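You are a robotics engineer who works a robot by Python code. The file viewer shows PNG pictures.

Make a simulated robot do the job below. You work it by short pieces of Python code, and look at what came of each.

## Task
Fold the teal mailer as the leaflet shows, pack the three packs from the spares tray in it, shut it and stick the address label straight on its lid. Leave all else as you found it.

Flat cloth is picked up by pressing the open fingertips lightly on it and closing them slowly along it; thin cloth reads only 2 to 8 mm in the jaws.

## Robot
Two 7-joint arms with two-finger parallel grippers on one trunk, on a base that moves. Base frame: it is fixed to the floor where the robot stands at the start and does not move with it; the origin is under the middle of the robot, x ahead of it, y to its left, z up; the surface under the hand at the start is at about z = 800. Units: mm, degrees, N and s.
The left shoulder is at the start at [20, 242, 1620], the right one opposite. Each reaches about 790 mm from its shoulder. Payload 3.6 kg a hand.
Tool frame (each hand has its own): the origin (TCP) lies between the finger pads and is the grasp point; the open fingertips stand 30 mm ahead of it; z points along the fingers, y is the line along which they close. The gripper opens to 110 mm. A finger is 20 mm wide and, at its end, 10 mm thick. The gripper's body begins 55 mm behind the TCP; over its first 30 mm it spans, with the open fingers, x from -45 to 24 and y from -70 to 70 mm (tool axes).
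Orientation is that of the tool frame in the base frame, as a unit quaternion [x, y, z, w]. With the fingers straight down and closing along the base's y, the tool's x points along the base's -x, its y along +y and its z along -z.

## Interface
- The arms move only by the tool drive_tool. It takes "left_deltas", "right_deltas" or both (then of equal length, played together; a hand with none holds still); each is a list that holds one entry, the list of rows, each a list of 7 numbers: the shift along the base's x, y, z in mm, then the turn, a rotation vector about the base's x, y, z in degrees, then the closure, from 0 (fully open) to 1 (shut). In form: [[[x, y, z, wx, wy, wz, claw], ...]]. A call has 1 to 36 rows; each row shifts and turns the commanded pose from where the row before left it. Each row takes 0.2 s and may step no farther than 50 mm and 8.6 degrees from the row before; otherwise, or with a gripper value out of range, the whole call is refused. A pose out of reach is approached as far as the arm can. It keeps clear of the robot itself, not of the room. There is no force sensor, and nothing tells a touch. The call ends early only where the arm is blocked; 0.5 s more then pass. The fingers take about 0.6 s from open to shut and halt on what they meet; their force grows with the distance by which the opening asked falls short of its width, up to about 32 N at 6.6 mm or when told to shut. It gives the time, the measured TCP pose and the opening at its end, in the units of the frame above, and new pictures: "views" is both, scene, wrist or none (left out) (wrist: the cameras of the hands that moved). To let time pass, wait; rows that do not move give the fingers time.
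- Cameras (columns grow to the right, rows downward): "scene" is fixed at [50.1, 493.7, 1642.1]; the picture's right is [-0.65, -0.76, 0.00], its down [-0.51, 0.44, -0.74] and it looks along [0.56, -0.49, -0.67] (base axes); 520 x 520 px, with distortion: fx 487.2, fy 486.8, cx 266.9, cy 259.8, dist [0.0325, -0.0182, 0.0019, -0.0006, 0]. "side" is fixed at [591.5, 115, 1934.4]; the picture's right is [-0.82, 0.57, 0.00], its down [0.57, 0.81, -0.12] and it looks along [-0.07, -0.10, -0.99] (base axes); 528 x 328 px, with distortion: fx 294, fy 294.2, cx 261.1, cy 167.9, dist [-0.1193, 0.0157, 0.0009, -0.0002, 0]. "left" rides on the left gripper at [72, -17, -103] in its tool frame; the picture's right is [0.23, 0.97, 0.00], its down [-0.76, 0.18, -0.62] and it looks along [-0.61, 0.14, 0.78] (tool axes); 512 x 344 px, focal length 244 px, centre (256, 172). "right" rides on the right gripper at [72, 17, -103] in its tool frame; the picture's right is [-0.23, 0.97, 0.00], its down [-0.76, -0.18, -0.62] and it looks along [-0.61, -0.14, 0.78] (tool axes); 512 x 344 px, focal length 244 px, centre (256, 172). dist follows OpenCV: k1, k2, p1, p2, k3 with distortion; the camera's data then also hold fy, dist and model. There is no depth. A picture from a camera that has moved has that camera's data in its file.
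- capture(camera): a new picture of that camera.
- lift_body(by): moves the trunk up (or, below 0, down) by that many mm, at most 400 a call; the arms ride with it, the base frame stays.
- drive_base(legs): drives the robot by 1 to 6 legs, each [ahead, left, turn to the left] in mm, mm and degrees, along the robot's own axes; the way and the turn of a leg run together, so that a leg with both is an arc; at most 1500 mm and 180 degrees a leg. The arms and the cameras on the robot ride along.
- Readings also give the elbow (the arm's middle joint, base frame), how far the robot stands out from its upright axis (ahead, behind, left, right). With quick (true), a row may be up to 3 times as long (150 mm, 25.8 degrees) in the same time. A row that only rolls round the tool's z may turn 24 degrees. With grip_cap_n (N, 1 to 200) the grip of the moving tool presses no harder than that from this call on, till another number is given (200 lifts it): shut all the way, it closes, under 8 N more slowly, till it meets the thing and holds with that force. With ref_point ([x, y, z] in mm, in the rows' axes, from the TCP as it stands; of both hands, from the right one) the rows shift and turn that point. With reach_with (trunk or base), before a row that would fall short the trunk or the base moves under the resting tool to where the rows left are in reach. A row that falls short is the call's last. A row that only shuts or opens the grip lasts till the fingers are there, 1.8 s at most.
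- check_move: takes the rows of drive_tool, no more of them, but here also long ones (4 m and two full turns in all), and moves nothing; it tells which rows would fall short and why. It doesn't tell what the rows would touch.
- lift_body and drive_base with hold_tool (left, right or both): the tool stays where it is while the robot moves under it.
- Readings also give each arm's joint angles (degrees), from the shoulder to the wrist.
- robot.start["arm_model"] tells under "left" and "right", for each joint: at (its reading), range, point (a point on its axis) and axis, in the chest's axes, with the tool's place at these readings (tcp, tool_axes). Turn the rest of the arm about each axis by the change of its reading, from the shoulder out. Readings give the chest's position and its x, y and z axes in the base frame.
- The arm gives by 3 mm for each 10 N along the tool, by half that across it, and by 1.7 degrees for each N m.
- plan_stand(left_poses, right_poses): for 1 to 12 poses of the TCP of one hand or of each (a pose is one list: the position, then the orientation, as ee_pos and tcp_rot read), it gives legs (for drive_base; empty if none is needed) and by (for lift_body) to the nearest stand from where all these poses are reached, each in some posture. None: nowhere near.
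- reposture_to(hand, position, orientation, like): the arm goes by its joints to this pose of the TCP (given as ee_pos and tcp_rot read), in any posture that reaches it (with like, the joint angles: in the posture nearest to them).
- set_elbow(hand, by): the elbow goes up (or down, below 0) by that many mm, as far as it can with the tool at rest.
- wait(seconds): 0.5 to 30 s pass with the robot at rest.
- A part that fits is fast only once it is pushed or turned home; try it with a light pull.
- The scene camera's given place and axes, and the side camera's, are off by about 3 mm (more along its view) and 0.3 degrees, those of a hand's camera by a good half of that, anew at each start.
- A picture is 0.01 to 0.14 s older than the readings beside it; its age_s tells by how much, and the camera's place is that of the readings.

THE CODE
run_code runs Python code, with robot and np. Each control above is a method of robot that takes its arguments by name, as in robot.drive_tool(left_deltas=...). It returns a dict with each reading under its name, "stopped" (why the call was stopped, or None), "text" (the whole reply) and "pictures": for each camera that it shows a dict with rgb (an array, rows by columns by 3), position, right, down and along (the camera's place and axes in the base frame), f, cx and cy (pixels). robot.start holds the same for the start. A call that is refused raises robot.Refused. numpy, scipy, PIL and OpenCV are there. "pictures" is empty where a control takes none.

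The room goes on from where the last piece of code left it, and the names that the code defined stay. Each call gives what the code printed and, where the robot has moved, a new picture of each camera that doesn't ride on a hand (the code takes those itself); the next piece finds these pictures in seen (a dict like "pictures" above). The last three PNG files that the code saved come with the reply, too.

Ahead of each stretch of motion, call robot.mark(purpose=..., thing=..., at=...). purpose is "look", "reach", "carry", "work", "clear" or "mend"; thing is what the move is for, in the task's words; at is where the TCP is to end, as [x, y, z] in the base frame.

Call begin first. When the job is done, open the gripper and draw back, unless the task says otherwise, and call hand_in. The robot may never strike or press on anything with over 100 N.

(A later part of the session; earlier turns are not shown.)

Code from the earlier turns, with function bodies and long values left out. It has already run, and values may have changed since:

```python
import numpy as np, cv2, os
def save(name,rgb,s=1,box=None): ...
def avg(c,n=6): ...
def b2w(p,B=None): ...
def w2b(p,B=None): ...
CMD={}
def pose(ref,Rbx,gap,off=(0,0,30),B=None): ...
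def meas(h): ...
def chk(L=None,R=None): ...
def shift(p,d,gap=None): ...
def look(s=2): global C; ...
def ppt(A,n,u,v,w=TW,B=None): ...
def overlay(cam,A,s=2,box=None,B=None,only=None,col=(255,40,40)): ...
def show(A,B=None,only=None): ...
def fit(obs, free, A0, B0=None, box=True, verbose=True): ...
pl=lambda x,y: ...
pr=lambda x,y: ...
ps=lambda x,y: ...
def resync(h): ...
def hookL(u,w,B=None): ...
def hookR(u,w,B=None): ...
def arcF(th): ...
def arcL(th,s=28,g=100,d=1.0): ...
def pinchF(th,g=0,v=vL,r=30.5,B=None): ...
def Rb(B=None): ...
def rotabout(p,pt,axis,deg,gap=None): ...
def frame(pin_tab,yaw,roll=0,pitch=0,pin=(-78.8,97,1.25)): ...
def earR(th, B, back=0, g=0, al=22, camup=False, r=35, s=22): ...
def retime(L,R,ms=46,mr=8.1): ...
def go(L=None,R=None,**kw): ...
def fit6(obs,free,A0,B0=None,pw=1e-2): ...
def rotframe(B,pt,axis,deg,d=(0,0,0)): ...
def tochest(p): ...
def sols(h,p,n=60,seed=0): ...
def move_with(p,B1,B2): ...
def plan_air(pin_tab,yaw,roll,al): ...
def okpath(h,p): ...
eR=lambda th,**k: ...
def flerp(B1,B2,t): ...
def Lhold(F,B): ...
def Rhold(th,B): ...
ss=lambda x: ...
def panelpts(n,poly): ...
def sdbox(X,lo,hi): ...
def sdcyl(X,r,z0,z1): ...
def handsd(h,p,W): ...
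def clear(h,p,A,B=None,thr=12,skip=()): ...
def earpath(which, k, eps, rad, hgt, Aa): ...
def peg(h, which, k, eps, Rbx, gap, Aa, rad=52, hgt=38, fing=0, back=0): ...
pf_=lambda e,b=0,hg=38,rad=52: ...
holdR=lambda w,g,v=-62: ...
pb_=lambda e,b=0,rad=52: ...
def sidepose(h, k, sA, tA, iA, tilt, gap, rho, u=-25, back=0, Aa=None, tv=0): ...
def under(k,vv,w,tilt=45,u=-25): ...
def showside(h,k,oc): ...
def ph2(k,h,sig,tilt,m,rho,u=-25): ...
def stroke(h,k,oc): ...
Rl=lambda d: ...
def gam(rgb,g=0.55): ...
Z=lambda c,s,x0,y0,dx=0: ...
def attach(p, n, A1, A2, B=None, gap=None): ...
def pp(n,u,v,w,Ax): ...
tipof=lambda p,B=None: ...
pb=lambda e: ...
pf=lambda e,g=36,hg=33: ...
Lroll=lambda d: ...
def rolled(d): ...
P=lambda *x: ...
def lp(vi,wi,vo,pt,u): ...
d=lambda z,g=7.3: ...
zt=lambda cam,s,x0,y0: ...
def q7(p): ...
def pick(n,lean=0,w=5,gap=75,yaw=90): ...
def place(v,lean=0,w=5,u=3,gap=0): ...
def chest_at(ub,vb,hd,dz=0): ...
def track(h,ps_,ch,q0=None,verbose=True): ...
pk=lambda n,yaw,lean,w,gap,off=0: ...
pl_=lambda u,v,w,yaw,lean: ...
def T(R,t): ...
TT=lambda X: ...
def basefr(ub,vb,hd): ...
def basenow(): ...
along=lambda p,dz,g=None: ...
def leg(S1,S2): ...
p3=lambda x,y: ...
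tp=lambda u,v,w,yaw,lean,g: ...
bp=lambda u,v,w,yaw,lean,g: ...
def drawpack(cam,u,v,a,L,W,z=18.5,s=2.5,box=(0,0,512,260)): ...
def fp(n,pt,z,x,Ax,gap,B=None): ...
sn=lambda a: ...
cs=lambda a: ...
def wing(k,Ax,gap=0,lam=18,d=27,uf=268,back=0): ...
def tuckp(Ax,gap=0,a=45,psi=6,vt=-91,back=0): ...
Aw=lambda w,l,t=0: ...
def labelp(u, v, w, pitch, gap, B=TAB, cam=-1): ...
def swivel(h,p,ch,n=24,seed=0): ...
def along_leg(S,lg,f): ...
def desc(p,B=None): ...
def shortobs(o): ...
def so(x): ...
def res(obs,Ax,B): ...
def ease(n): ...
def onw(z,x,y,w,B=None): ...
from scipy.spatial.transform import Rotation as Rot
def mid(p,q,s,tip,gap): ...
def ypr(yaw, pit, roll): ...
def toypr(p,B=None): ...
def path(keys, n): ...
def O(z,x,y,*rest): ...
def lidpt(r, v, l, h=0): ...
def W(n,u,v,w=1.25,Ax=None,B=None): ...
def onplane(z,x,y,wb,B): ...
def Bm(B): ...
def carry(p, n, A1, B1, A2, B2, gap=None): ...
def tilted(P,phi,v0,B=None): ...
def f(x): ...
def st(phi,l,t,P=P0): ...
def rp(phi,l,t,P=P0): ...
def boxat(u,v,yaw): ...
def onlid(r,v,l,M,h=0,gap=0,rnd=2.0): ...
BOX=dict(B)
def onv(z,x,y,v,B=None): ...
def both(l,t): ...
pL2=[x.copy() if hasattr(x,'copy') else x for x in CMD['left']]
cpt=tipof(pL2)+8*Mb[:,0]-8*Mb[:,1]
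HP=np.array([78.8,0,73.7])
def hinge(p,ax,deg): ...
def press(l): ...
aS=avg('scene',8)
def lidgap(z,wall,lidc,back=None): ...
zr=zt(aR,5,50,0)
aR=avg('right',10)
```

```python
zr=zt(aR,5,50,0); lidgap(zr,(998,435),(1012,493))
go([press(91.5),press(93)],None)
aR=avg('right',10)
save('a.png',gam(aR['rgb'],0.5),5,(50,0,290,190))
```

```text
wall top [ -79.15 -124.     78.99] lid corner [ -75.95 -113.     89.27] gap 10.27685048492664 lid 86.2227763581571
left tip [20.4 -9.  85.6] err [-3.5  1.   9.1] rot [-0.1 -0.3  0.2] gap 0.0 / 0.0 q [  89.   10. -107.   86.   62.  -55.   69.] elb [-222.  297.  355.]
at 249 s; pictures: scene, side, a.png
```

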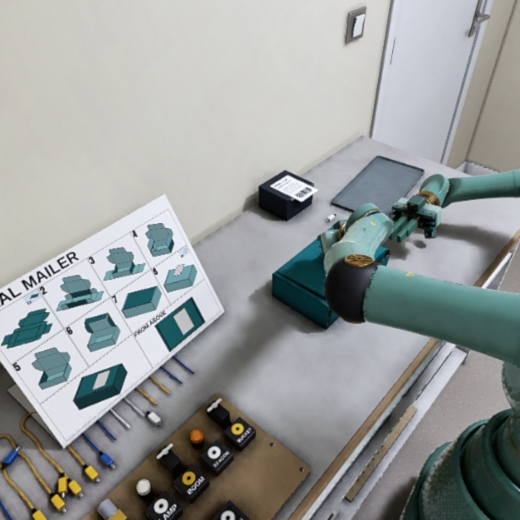

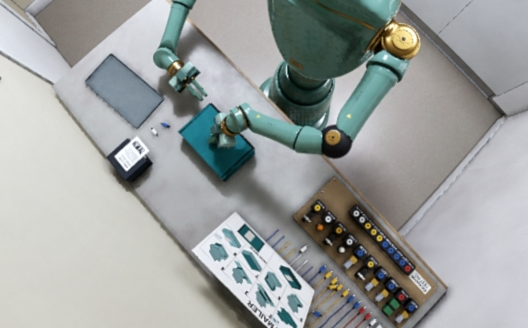

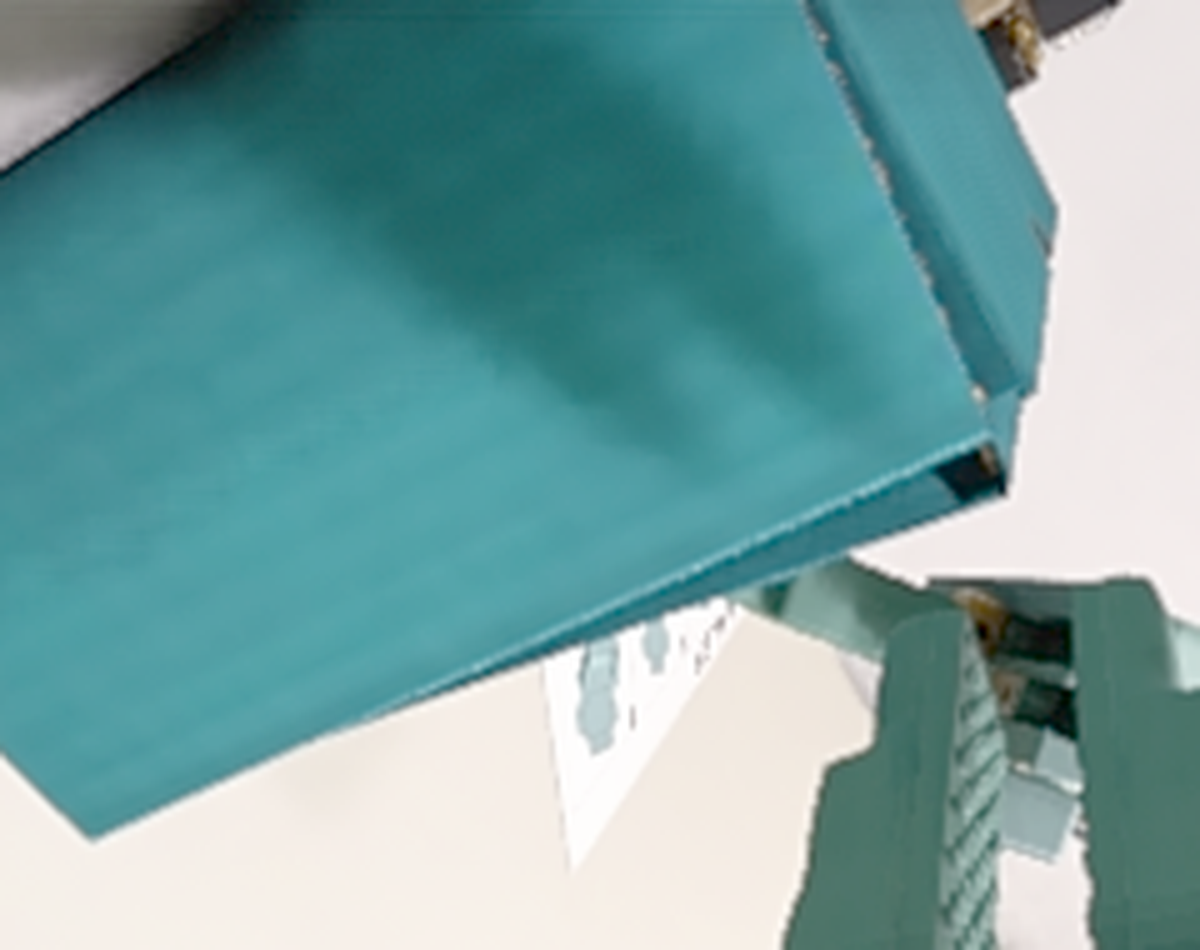

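```python
Ac=Aw(89,86,91)
def sidep(k,dv,u=-45,w=42):
    M=ypr(-k*76,27,-k*18)
    off=10*abs(M[1,0])+10*abs(M[1,1])-2.0
    return pose((u,k*(124+off+dv),w),M,0)
sL,sR=sidep(1,12),sidep(-1,12)
print(desc(sL)); print(desc(sR))
t0=tipof(CMD['left']); y0=toypr(CMD['left'])
keys=[(0,t0,y0,0),(2,t0+[-2,2,22],y0,0),(5,(-8,75,112),(-52,47,-8),0),(8,(-32,146,88),(-69,33,-15),0),(11,tipof(sL),toypr(sL),0)]
L=path(keys,11)
t0=tipof(CMD['right']); y0=toypr(CMD['right'])
keys=[(0,t0,y0,12),(5,t0,y0,12),(8,(-60,-148,72),(85,19,15),3),(11,tipof(sR),toypr(sR),0)]
R=path(keys,11)
for l,r in zip(L,R): print(tipof(l),clear('left',l,Ac,BOX,18),'|',tipof(r),clear('right',r,Ac,BOX,18))
def tipb(p,th,lift=0): return shift(rotabout(p,b2w([80,0,0],BOX),Rb(BOX)@np.array([0,1.0,0]),th),[0,0,lift])
q=tipb(sidep(1,-3),52); print(desc(q)); q=tipb(sidep(-1,-3),52); print(desc(q))
chk(L+[tipb(sidep(1,-3),t) for t in (0,13,26,39,52)],R+[tipb(sidep(-1,-3),t) for t in (0,13,26,39,52)])
```

```text
tip [-45.  141.1  42. ] x[-0.4   0.34 -0.85] y[ 0.89  0.37 -0.28] z[ 0.22 -0.86 -0.45] claw 1.000
tip [ -45.  -141.1   42. ] x[-0.4  -0.34 -0.85] y[-0.89  0.37  0.28] z[ 0.22  0.86 -0.45] claw 1.000
[23.1 -9.5 89. ] f+/lid:4 f-/lid:3 | [ -75.9 -143.1  100.1] 
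[21.7 -8.  98.3] f+/lid:13 f-/lid:12 | [ -75.9 -143.1  100.1] 
[ 15.2   8.7 104.8] f-/lid:18 | [ -75.9 -143.1  100.1] 
[  3.3  42.5 109.9]  | [ -75.9 -143.1  100.1] 
[ -8.  75. 112.]  | [ -75.9 -143.1  100.1] 
[-16.9 104.7 108.1]  | [ -72.9 -144.4   95. ] 
[-25.2 133.3  98.9]  | [ -66.4 -146.7   83.6] 
[-32. 146.  88.]  | [ -60. -148.   72.] 
[-37.3 145.8  75.6] f-/sL:18 f-/tL:18 | [ -54.9 -147.2   62.2] f+/sR:17 f+/tR:17
[-41.8 144.5  60. ] f-/eFL:17 f+/sL:17 f-/sL:13 f+/tL:18 f-/tL:13 | [ -49.9 -144.8   52.2] f+/eFR:18 f+/sR:14 f-/sR:17 f+/tR:17
[-45.  141.1  42. ] f+/eFL:17 f-/eFL:13 f+/sL:14 f-/sL:10 f-/iL:17 | [ -45.  -141.1   42. ] f+/eFR:14 f-/eFR:17 f+/sR:10 f-/sR:14 f+/iR:17
tip [ 36.1 126.1 124.4] x[-0.92  0.34 -0.2 ] y[ 0.33  0.37 -0.87] z[-0.23 -0.86 -0.45] claw 1.000
tip [  36.1 -126.1  124.4] x[-0.92 -0.34 -0.2 ] y[-0.33  0.37  0.87] z[-0.23  0.86 -0.45] claw 1.000
left 16 max step 38.9 13.0
right 16 max step 32.3 13.0
left hand would fall short: row 16 (row 16: the arm is stretched; short by 26.0 mm and 9.0 degrees; the last pose is in reach with the trunk moved by -150.0 mm; with reach_with the robot looks for a place from which the rows are in reach)
at 249 s; pictures: scene, side
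```

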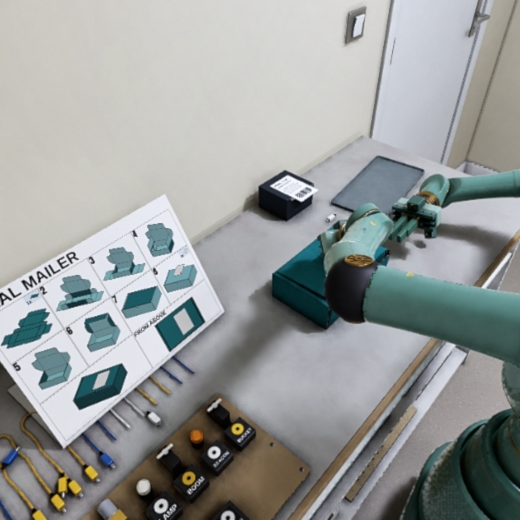

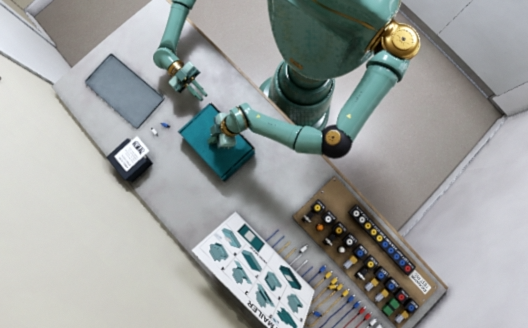

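```python
def sidep(k,dv,u=-48,w=44):
    M=ypr(-k*60,22,-k*32)
    off=10*abs(M[1,0])+10*abs(M[1,1])-2.5
    return pose((u,k*(124+off+dv),w),M,0)
sL,sR=sidep(1,12),sidep(-1,12)
print(desc(sL)); print(desc(sR))
t0=tipof(CMD['left']); y0=toypr(CMD['left'])
keys=[(0,t0,y0,0),(2,t0+[-2,2,24],y0,0),(5,(-8,78,114),(-45,46,-14),0),(8,(-33,150,90),(-55,30,-26),0),(11,tipof(sL),toypr(sL),0)]
L=path(keys,11)
t0=tipof(CMD['right']); y0=toypr(CMD['right'])
keys=[(0,t0,y0,12),(4,t0,y0,12),(8,(-62,-149,70),(73,16,24),3),(11,tipof(sR),toypr(sR),0)]
R=path(keys,11)
for l,r in zip(L,R): print(tipof(l),clear('left',l,Ac,BOX,18),'|',tipof(r),clear('right',r,Ac,BOX,18))
for p,y in ((sL,-17),(sR,17)): print('camera at',w2b(p[0]+p[1]@np.array([72,y,-103]),BOX),'body corners',[round(w2b(p[0]+p[1]@np.array([x,yy,-55]),BOX)[2]) for x in (-45,24) for yy in (-70,70)])
q=tipb(sidep(1,-3),52); print(desc(q)); q=tipb(sidep(-1,-3),52); print(desc(q))
chk(L+[tipb(sidep(1,-3),t) for t in (0,13,26,39,52,56)],R+[tipb(sidep(-1,-3),t) for t in (0,13,26,39,52,56)])
```

```text
tip [-48.  139.6  44. ] x[-0.62  0.01 -0.79] y[ 0.64  0.6  -0.49] z[ 0.46 -0.8  -0.37] claw 1.000
tip [ -48.  -139.6   44. ] x[-0.62 -0.01 -0.79] y[-0.64  0.6   0.49] z[ 0.46  0.8  -0.37] claw 1.000
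[23.1 -9.5 90.3] f+/lid:5 f-/lid:4 | [ -75.9 -143.1  100.1] 
[ 21.7  -8.  100.3] f+/lid:15 f-/lid:14 | [ -75.9 -143.1  100.1] 
[ 15.2   9.3 106.9]  | [ -75.9 -143.1  100.1] 
[  3.3  44.5 112. ]  | [ -75.9 -143.1  100.1] 
[ -8.  78. 114.]  | [ -74.5 -144.    96.9] 
[-17.1 108.3 110.1]  | [ -71.  -146.    89.1] 
[-25.8 137.1 100.9]  | [ -66.4 -148.1   79.2] 
[-33. 150.  90.]  | [ -62. -149.   70.] 
[-38.9 149.6  77.6]  | [ -57.7 -147.7   61.7] f+/sR:18 f+/tR:18
[-44.  146.9  62. ] f-/sL:16 f-/tL:16 | [ -53.  -144.3   53. ] f+/eFR:18 f+/sR:14 f+/tR:16
[-48.  139.6  44. ] f-/eFL:13 f+/sL:16 f-/sL:10 f-/iL:16 | [ -48.  -139.6   44. ] f+/eFR:13 f+/sR:10 f-/sR:16 f+/iR:16
camera at [-164.93  236.96   45.56] body corners [146, 77, 91, 23]
camera at [-164.93 -236.96   45.56] body corners [77, 146, 23, 91]
tip [ 35.9 124.6 128. ] x[-1.    0.01  0.  ] y[ 0.   0.6 -0.8] z[-0.01 -0.8  -0.6 ] claw 1.000
tip [  35.9 -124.6  128. ] x[-1.   -0.01  0.  ] y[-0.   0.6  0.8] z[-0.01  0.8  -0.6 ] claw 1.000
left 17 max step 39.8 13.0
right 17 max step 34.5 13.0
every row is in reach
at 249 s; pictures: scene, side
```

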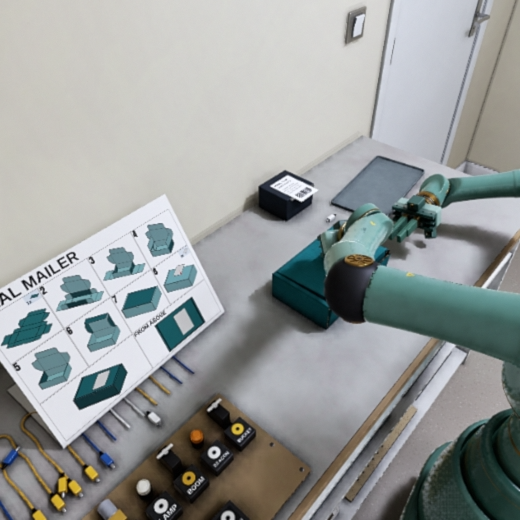

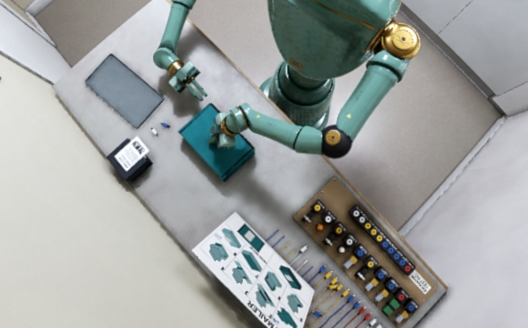

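```python
robot.mark(purpose="mend",thing="take the mailer by its sides, to slide the packs clear of the flap",at=[float(x) for x in L[-1][0]])
go(L,R)
look(); show(Ac,BOX)
```

```text
left tip [-52.1 141.5  50.3] err [-4.1  1.8  6.4] rot [ 0.2  0.  -0.1] gap 0.0 / 0.0 q [ 46.  46. -68.  89. 137. -30. -43.] elb [-392.  446.  230.]
right tip [ -46.9 -140.    43.5] err [ 1.  -0.3 -0.4] rot [-0.1 -0.  -0.2] gap 0.0 / 0.0 q [ 28.  59. -55. 102. -51.  13. 124.] elb [-347. -497.  244.]
at 252 s; pictures: scene, side, a.png, b.png, c.png
```

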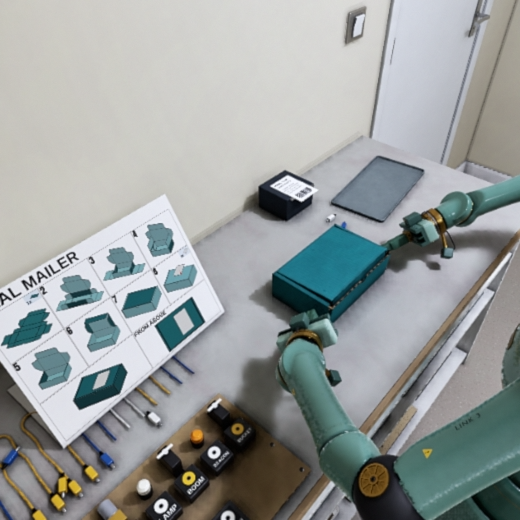

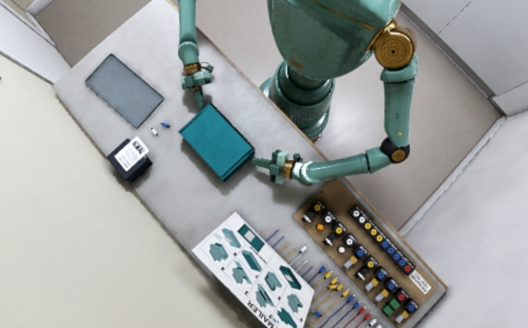

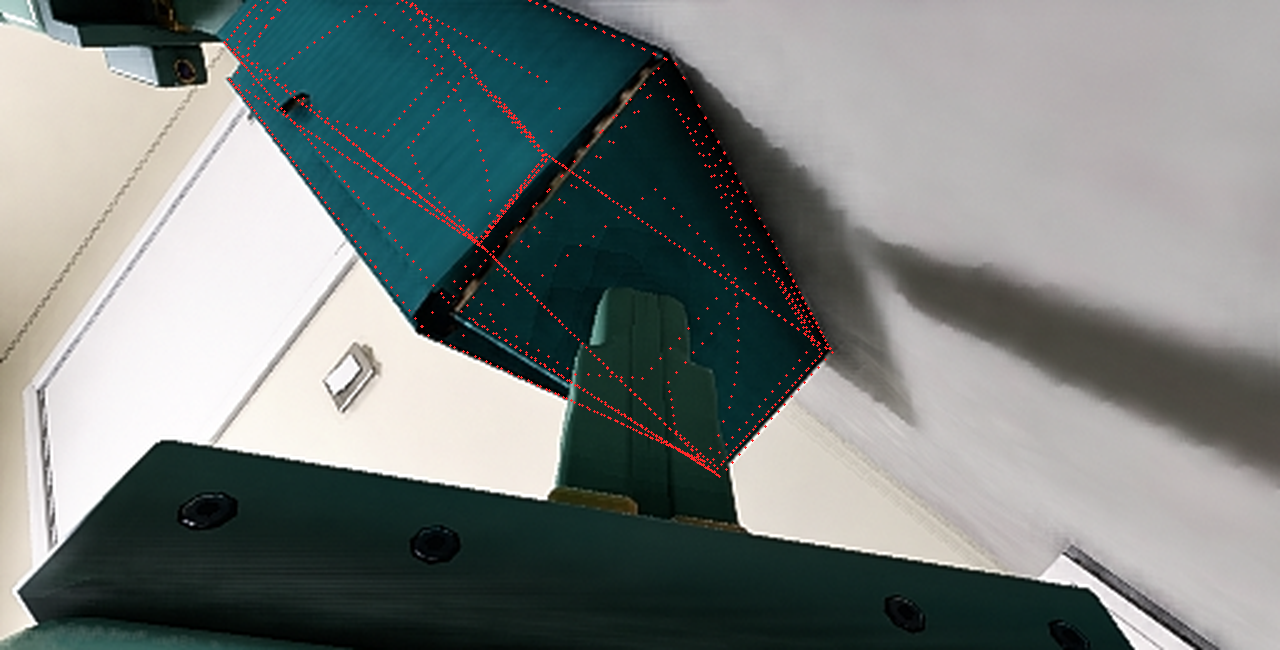

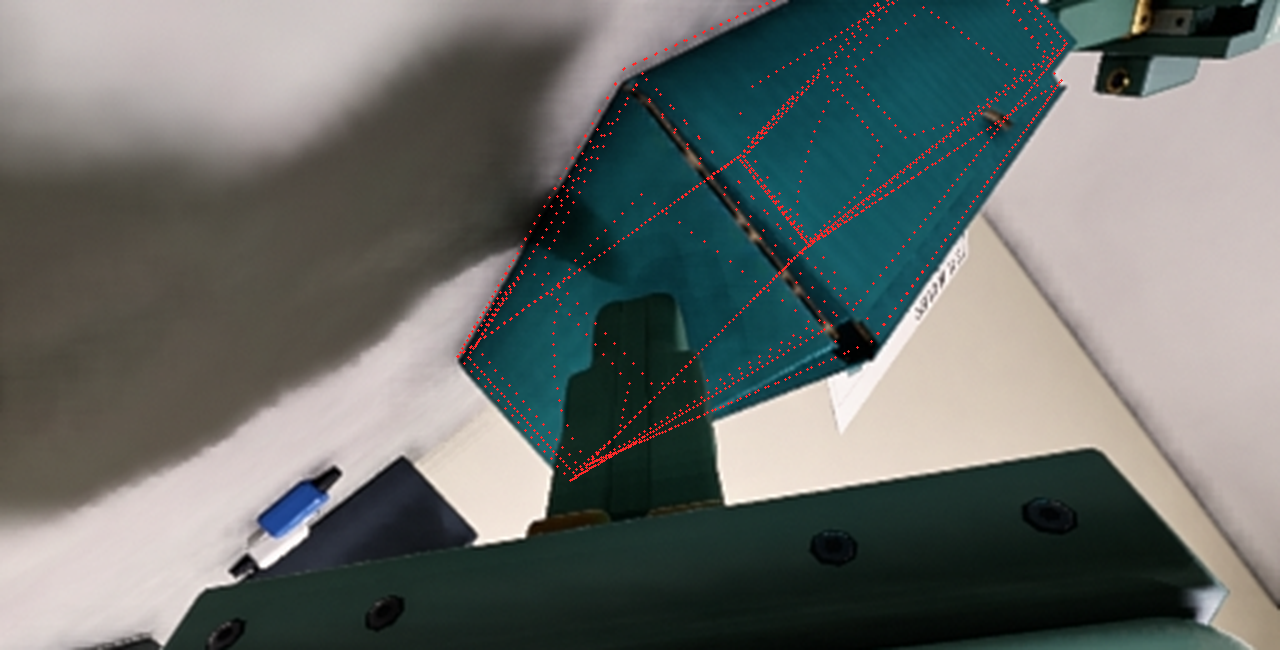

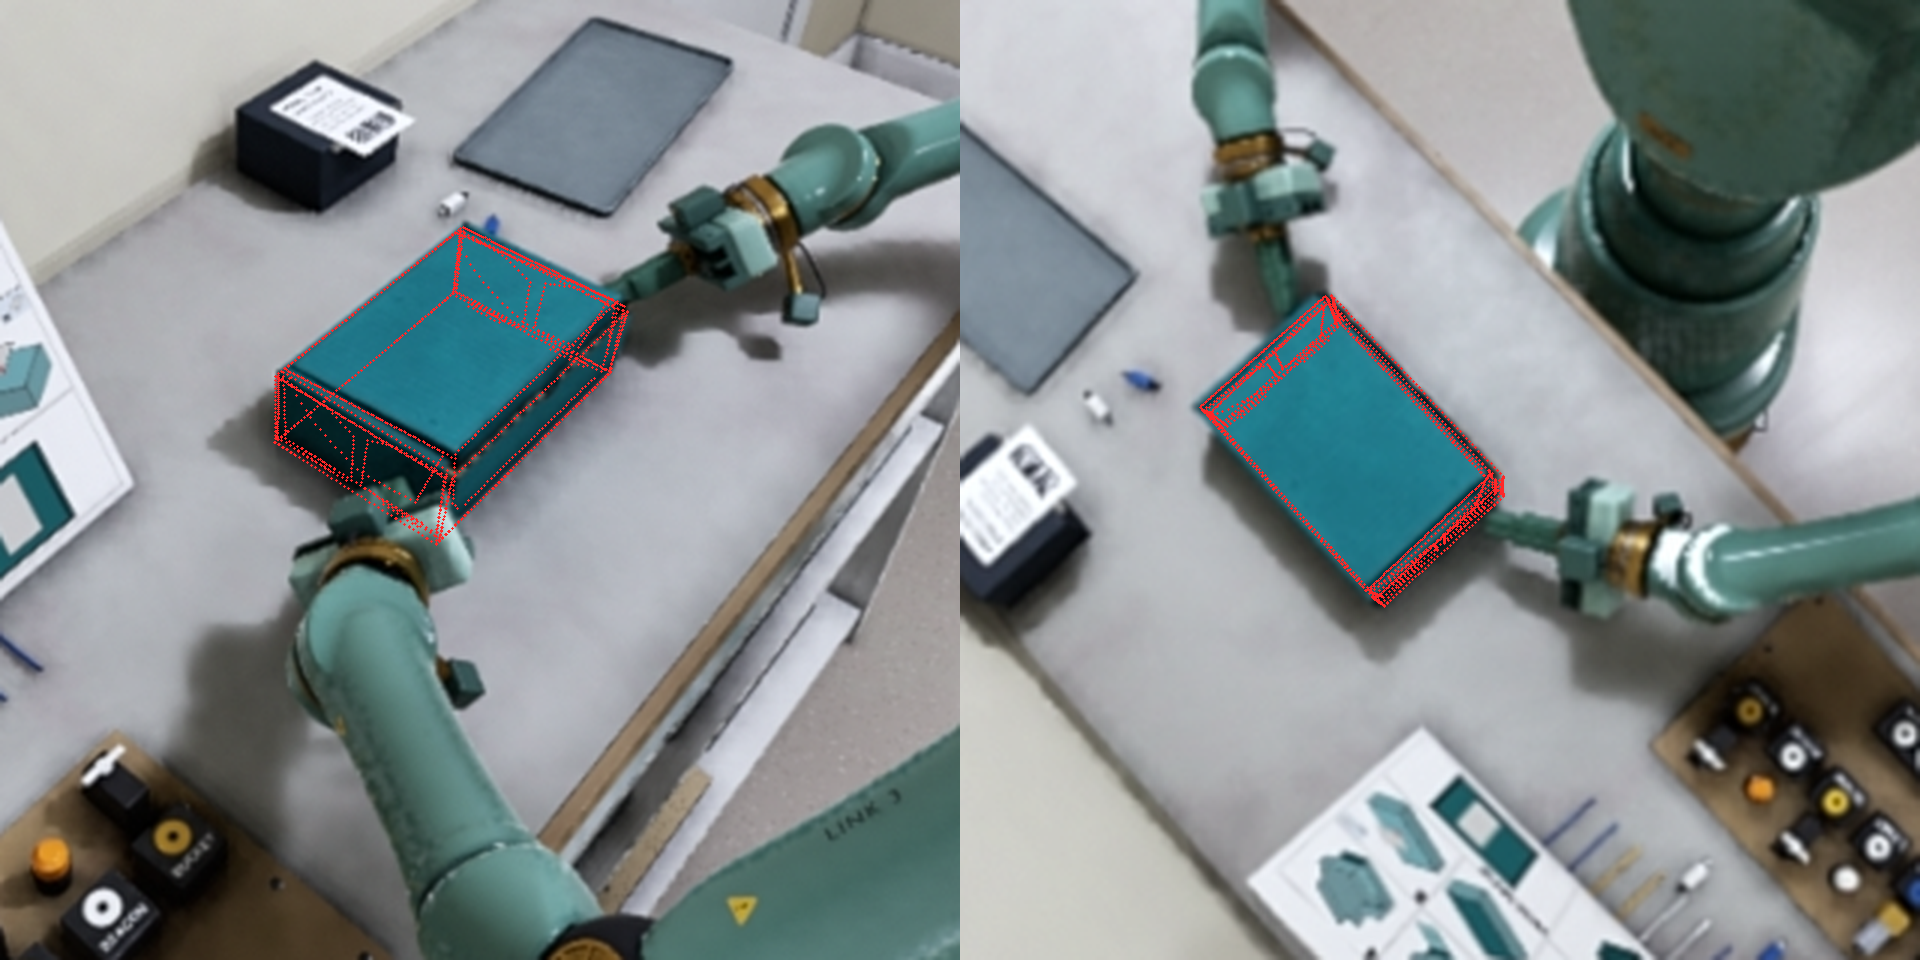

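```python
CMD['left']=shift(CMD['left'],[-3.8,1.4,5.8])
aR=avg('right',8); aL=avg('left',8)
save('a.png',gam(aL['rgb'],0.5),4.5,(80,0,345,200)); save('b.png',gam(aR['rgb'],0.5),4.5,(175,0,440,200))
```

```text
at 252 s; pictures: a.png, b.png
```

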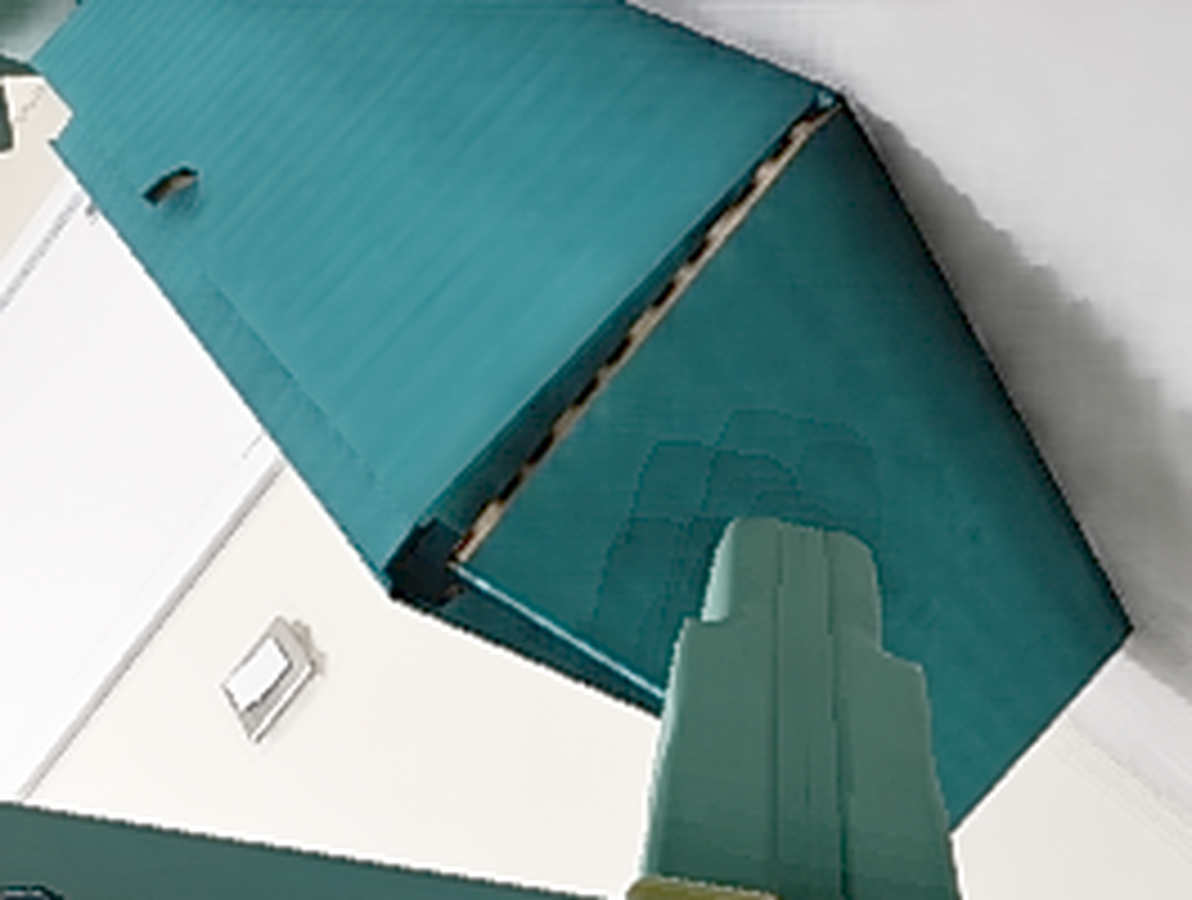

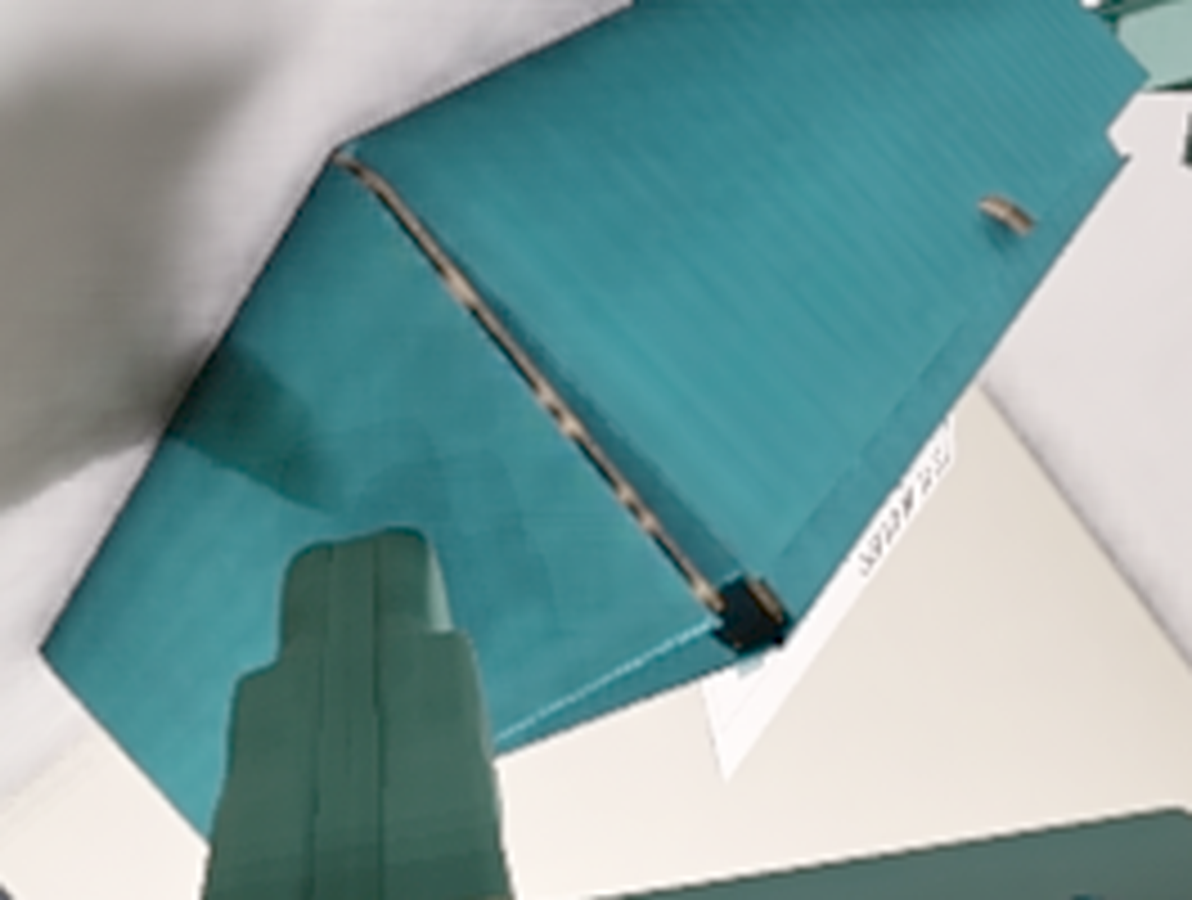

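```python
zl=zt(aL,4.5,80,0); zr=zt(aR,4.5,175,0)
oL=[O(zl,845,97,'sL',-78.5,122,0),O(zl,1135,628,'sL',78.5,122,0),O(zl,457,568,'sL',-78.5,196,0),O(zl,32,65,'F',-151.3,-120,0),O(zl,50,143,'lid',307.5,-112,0),O(zl,390,595,'lid',307.5,112,0)]
oR=[O(zr,331,154,'sR',-78.5,-122,0),O(zr,39,653,'sR',78.5,-122,0),O(zr,722,624,'sR',-78.5,-196,0),O(zr,1149,73,'F',-151.3,120,0),O(zr,1130,157,'lid',307.5,112,0),O(zr,783,645,'lid',307.5,-112,0)]
fL=fit6(oL,['lid','F'],Ac,BOX,pw=0.05); fR=fit6(oR,['lid','F'],Ac,BOX,pw=0.05)
for h,f_ in (('left',fL),('right',fR)):
    m=meas(h); print(h,'tip in its fit',tipof(m,f_[0]),'in BOX',tipof(m,BOX),'cmd',tipof(CMD[h]))
print('contact v',tipof(sidep(1,0))[1])
```

```text
o [ 75.6 -39.7   0.2] yaw,roll,pitch [ 0.6 -0.1 -0.1] {'lid': 86.2, 'F': 85.1} res [[-0.3, 0.2], [0.2, 0.1], [0.8, 0.1], [-0.0, 0.0], [-0.1, -0.0], [-0.6, -0.4]]
o [ 77.1 -37.5   2.6] yaw,roll,pitch [ 0.3  0.2 -0.1] {'lid': 86.1, 'F': 84.6} res [[0.2, 0.4], [-0.3, 0.0], [-1.1, -0.1], [0.2, 0.3], [-0.1, -0.3], [1.1, -0.3]]
left tip in its fit [-50.4 144.5  49.8] in BOX [-52.1 141.5  50.3] cmd [-51.8 141.   49.8]
right tip in its fit [ -48.7 -139.7   40.3] in BOX [ -46.9 -140.    43.5] cmd [ -48.  -139.6   44. ]
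contact v 127.6
at 252 s; pictures: none, as the robot has not moved
```

```python
BOX=boxat(76.3,-38.6,0.45)
cL,cR=CMD['left'],CMD['right']
L=[shift(cL,[0.5,-10,-5]),shift(cL,[1,-16,-7]),shift(cL,[1,-20.5,-7])]
R=[shift(cR,[0,7,0.5]),shift(cR,[0,11.5,1]),shift(cR,[0,15.5,1])]
go(L,R)
look(); show(Ac,BOX)
```

```text
left tip [-50.5 128.1  42.8] err [-0.8  5.7  0.1] rot [ 0.2 -0.1  0.6] gap 0.0 / 0.0 q [ 46.  43. -69.  88. 134. -27. -42.] elb [-382.  442.  224.]
right tip [ -49.8 -129.1   44.6] err [-0.7 -6.4 -0.2] rot [-0.5 -0.1 -0.6] gap 0.0 / 0.0 q [ 31.  59. -61. 103. -52.  10. 128.] elb [-339. -489.  251.]
at 253 s; pictures: scene, side, a.png, b.png, c.png
```

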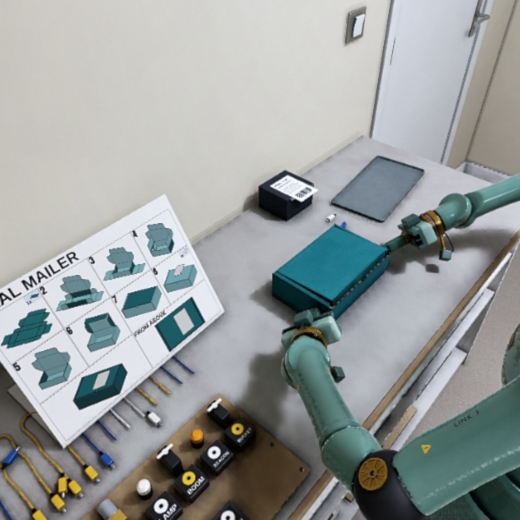

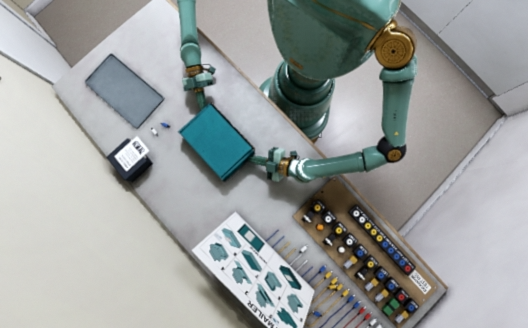

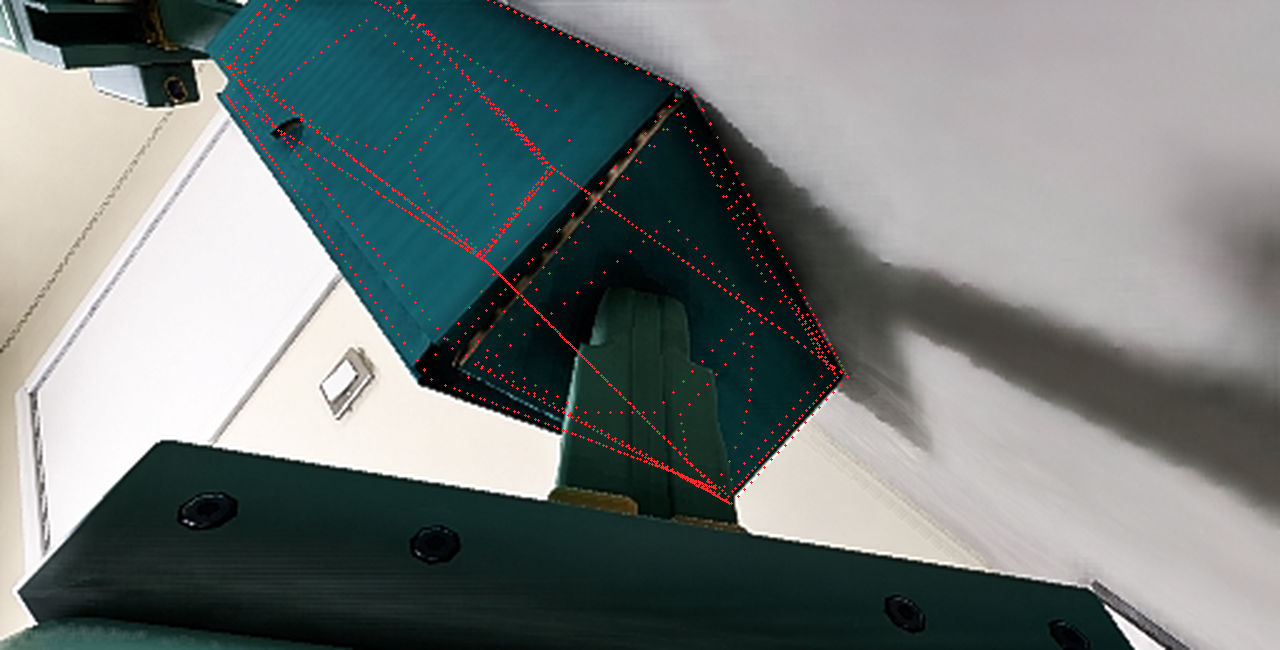

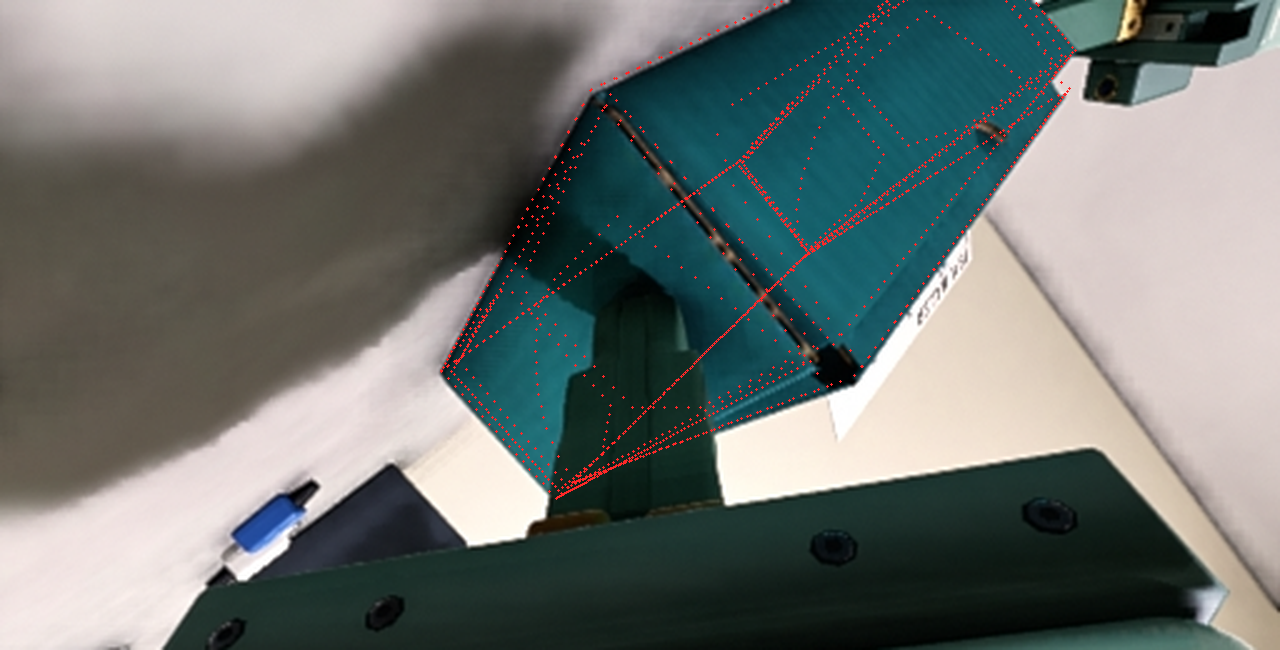

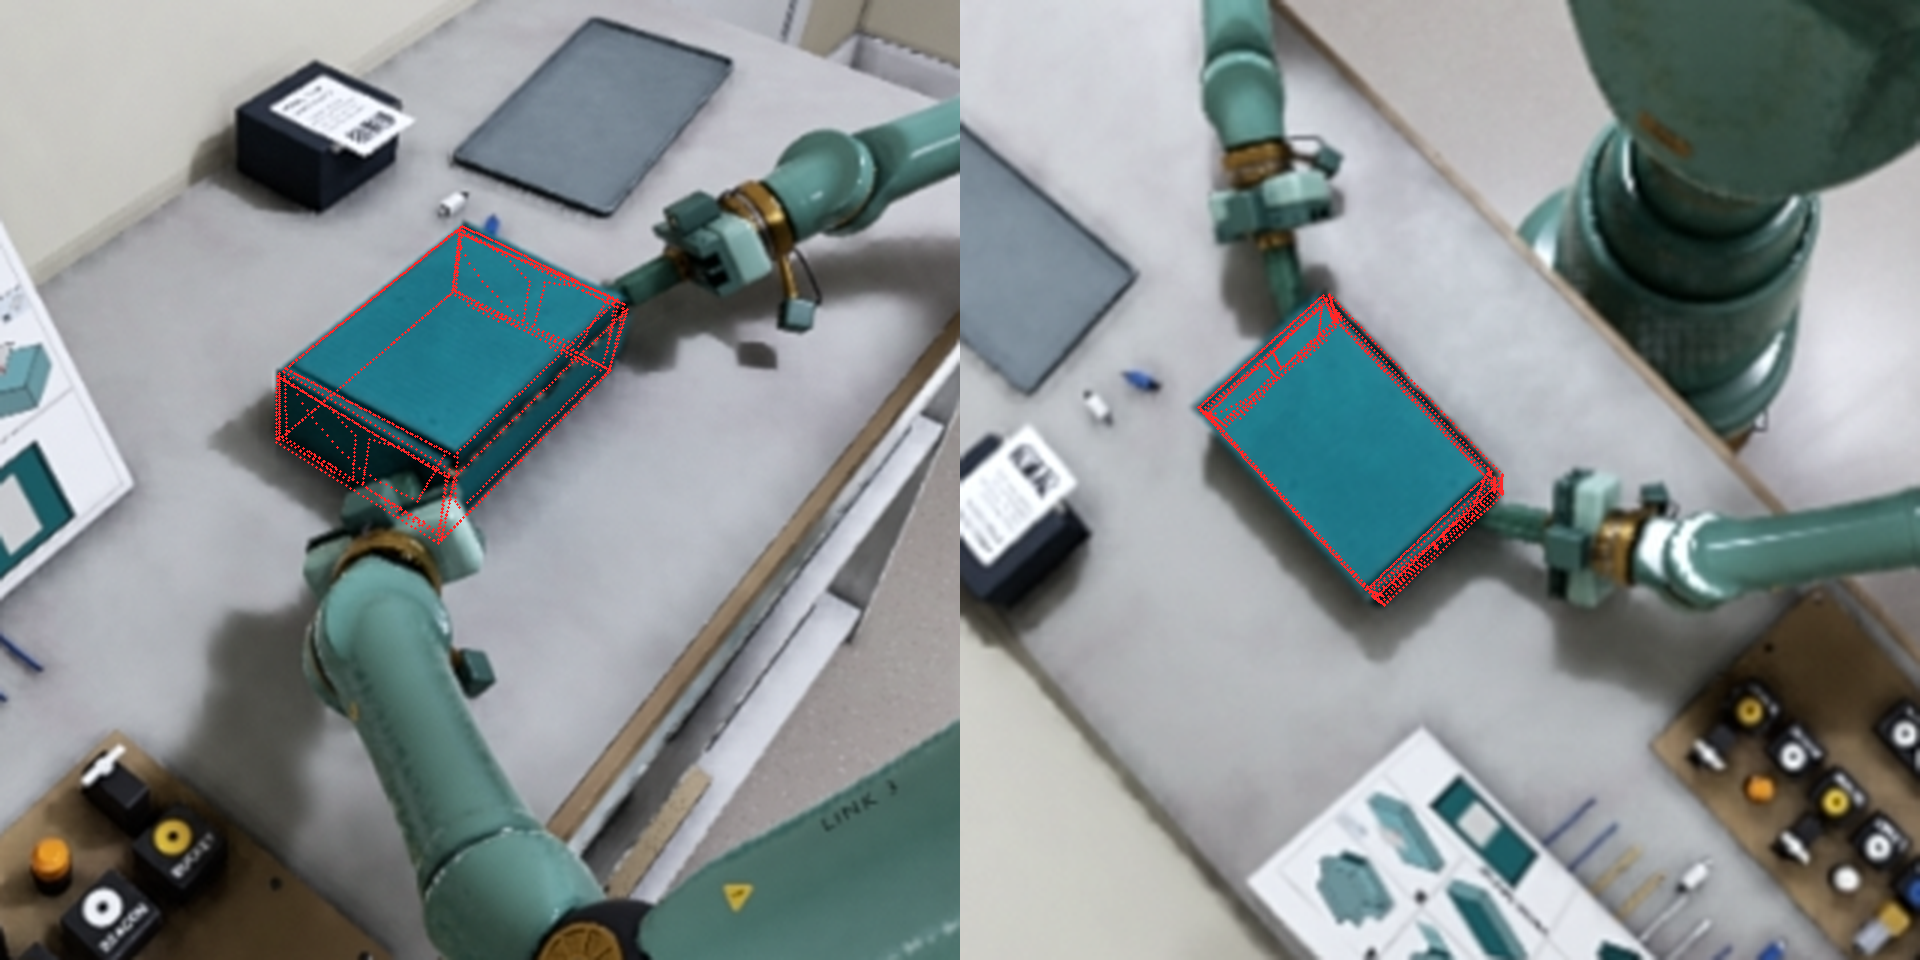

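```python
hL=shift(CMD['left'],[0,1.8,0]); hR=shift(CMD['right'],[0,-1.8,0])
TH=54*ease(9)
L=[tipb(hL,t,min(1.0,t/10)) for t in TH]; R=[tipb(hR,t,min(1.0,t/10)) for t in TH]
chk(L,R)
robot.mark(purpose="mend",thing="tip the mailer back so the packs slide clear of the flap",at=[float(x) for x in L[-1][0]])
go(L,R)
def backtilt(th):
    Rm=Rb(BOX)@Rot.from_euler('y',th,degrees=True).as_matrix()
    return {'o':b2w([80,0,0],BOX)+Rm@np.array([-80,0,0]),'a':BOX['a'],'R':Rm}
look(); show(Ac,backtilt(54))
```

```text
left 9 max step 19.7 7.4
right 9 max step 19.8 7.4
every row is in reach
left tip [ 38.6 128.  127.7] err [ 0.3  3.8 -3.4] rot [0.6 0.  0.2] gap 0.0 / 0.0 q [ 78.  16. -76.  34. 155. -93.  27.] elb [-239.  326.  313.]
right tip [  40.6 -130.4  132.4] err [ 0.2 -6.   0.5] rot [-0.5  0.2 -0.1] gap 0.0 / 0.0 q [ 86.  45. -99.  68. -52.  66. 167.] elb [-205. -418.  360.]
at 255 s; pictures: scene, side, a.png, b.png, c.png
```

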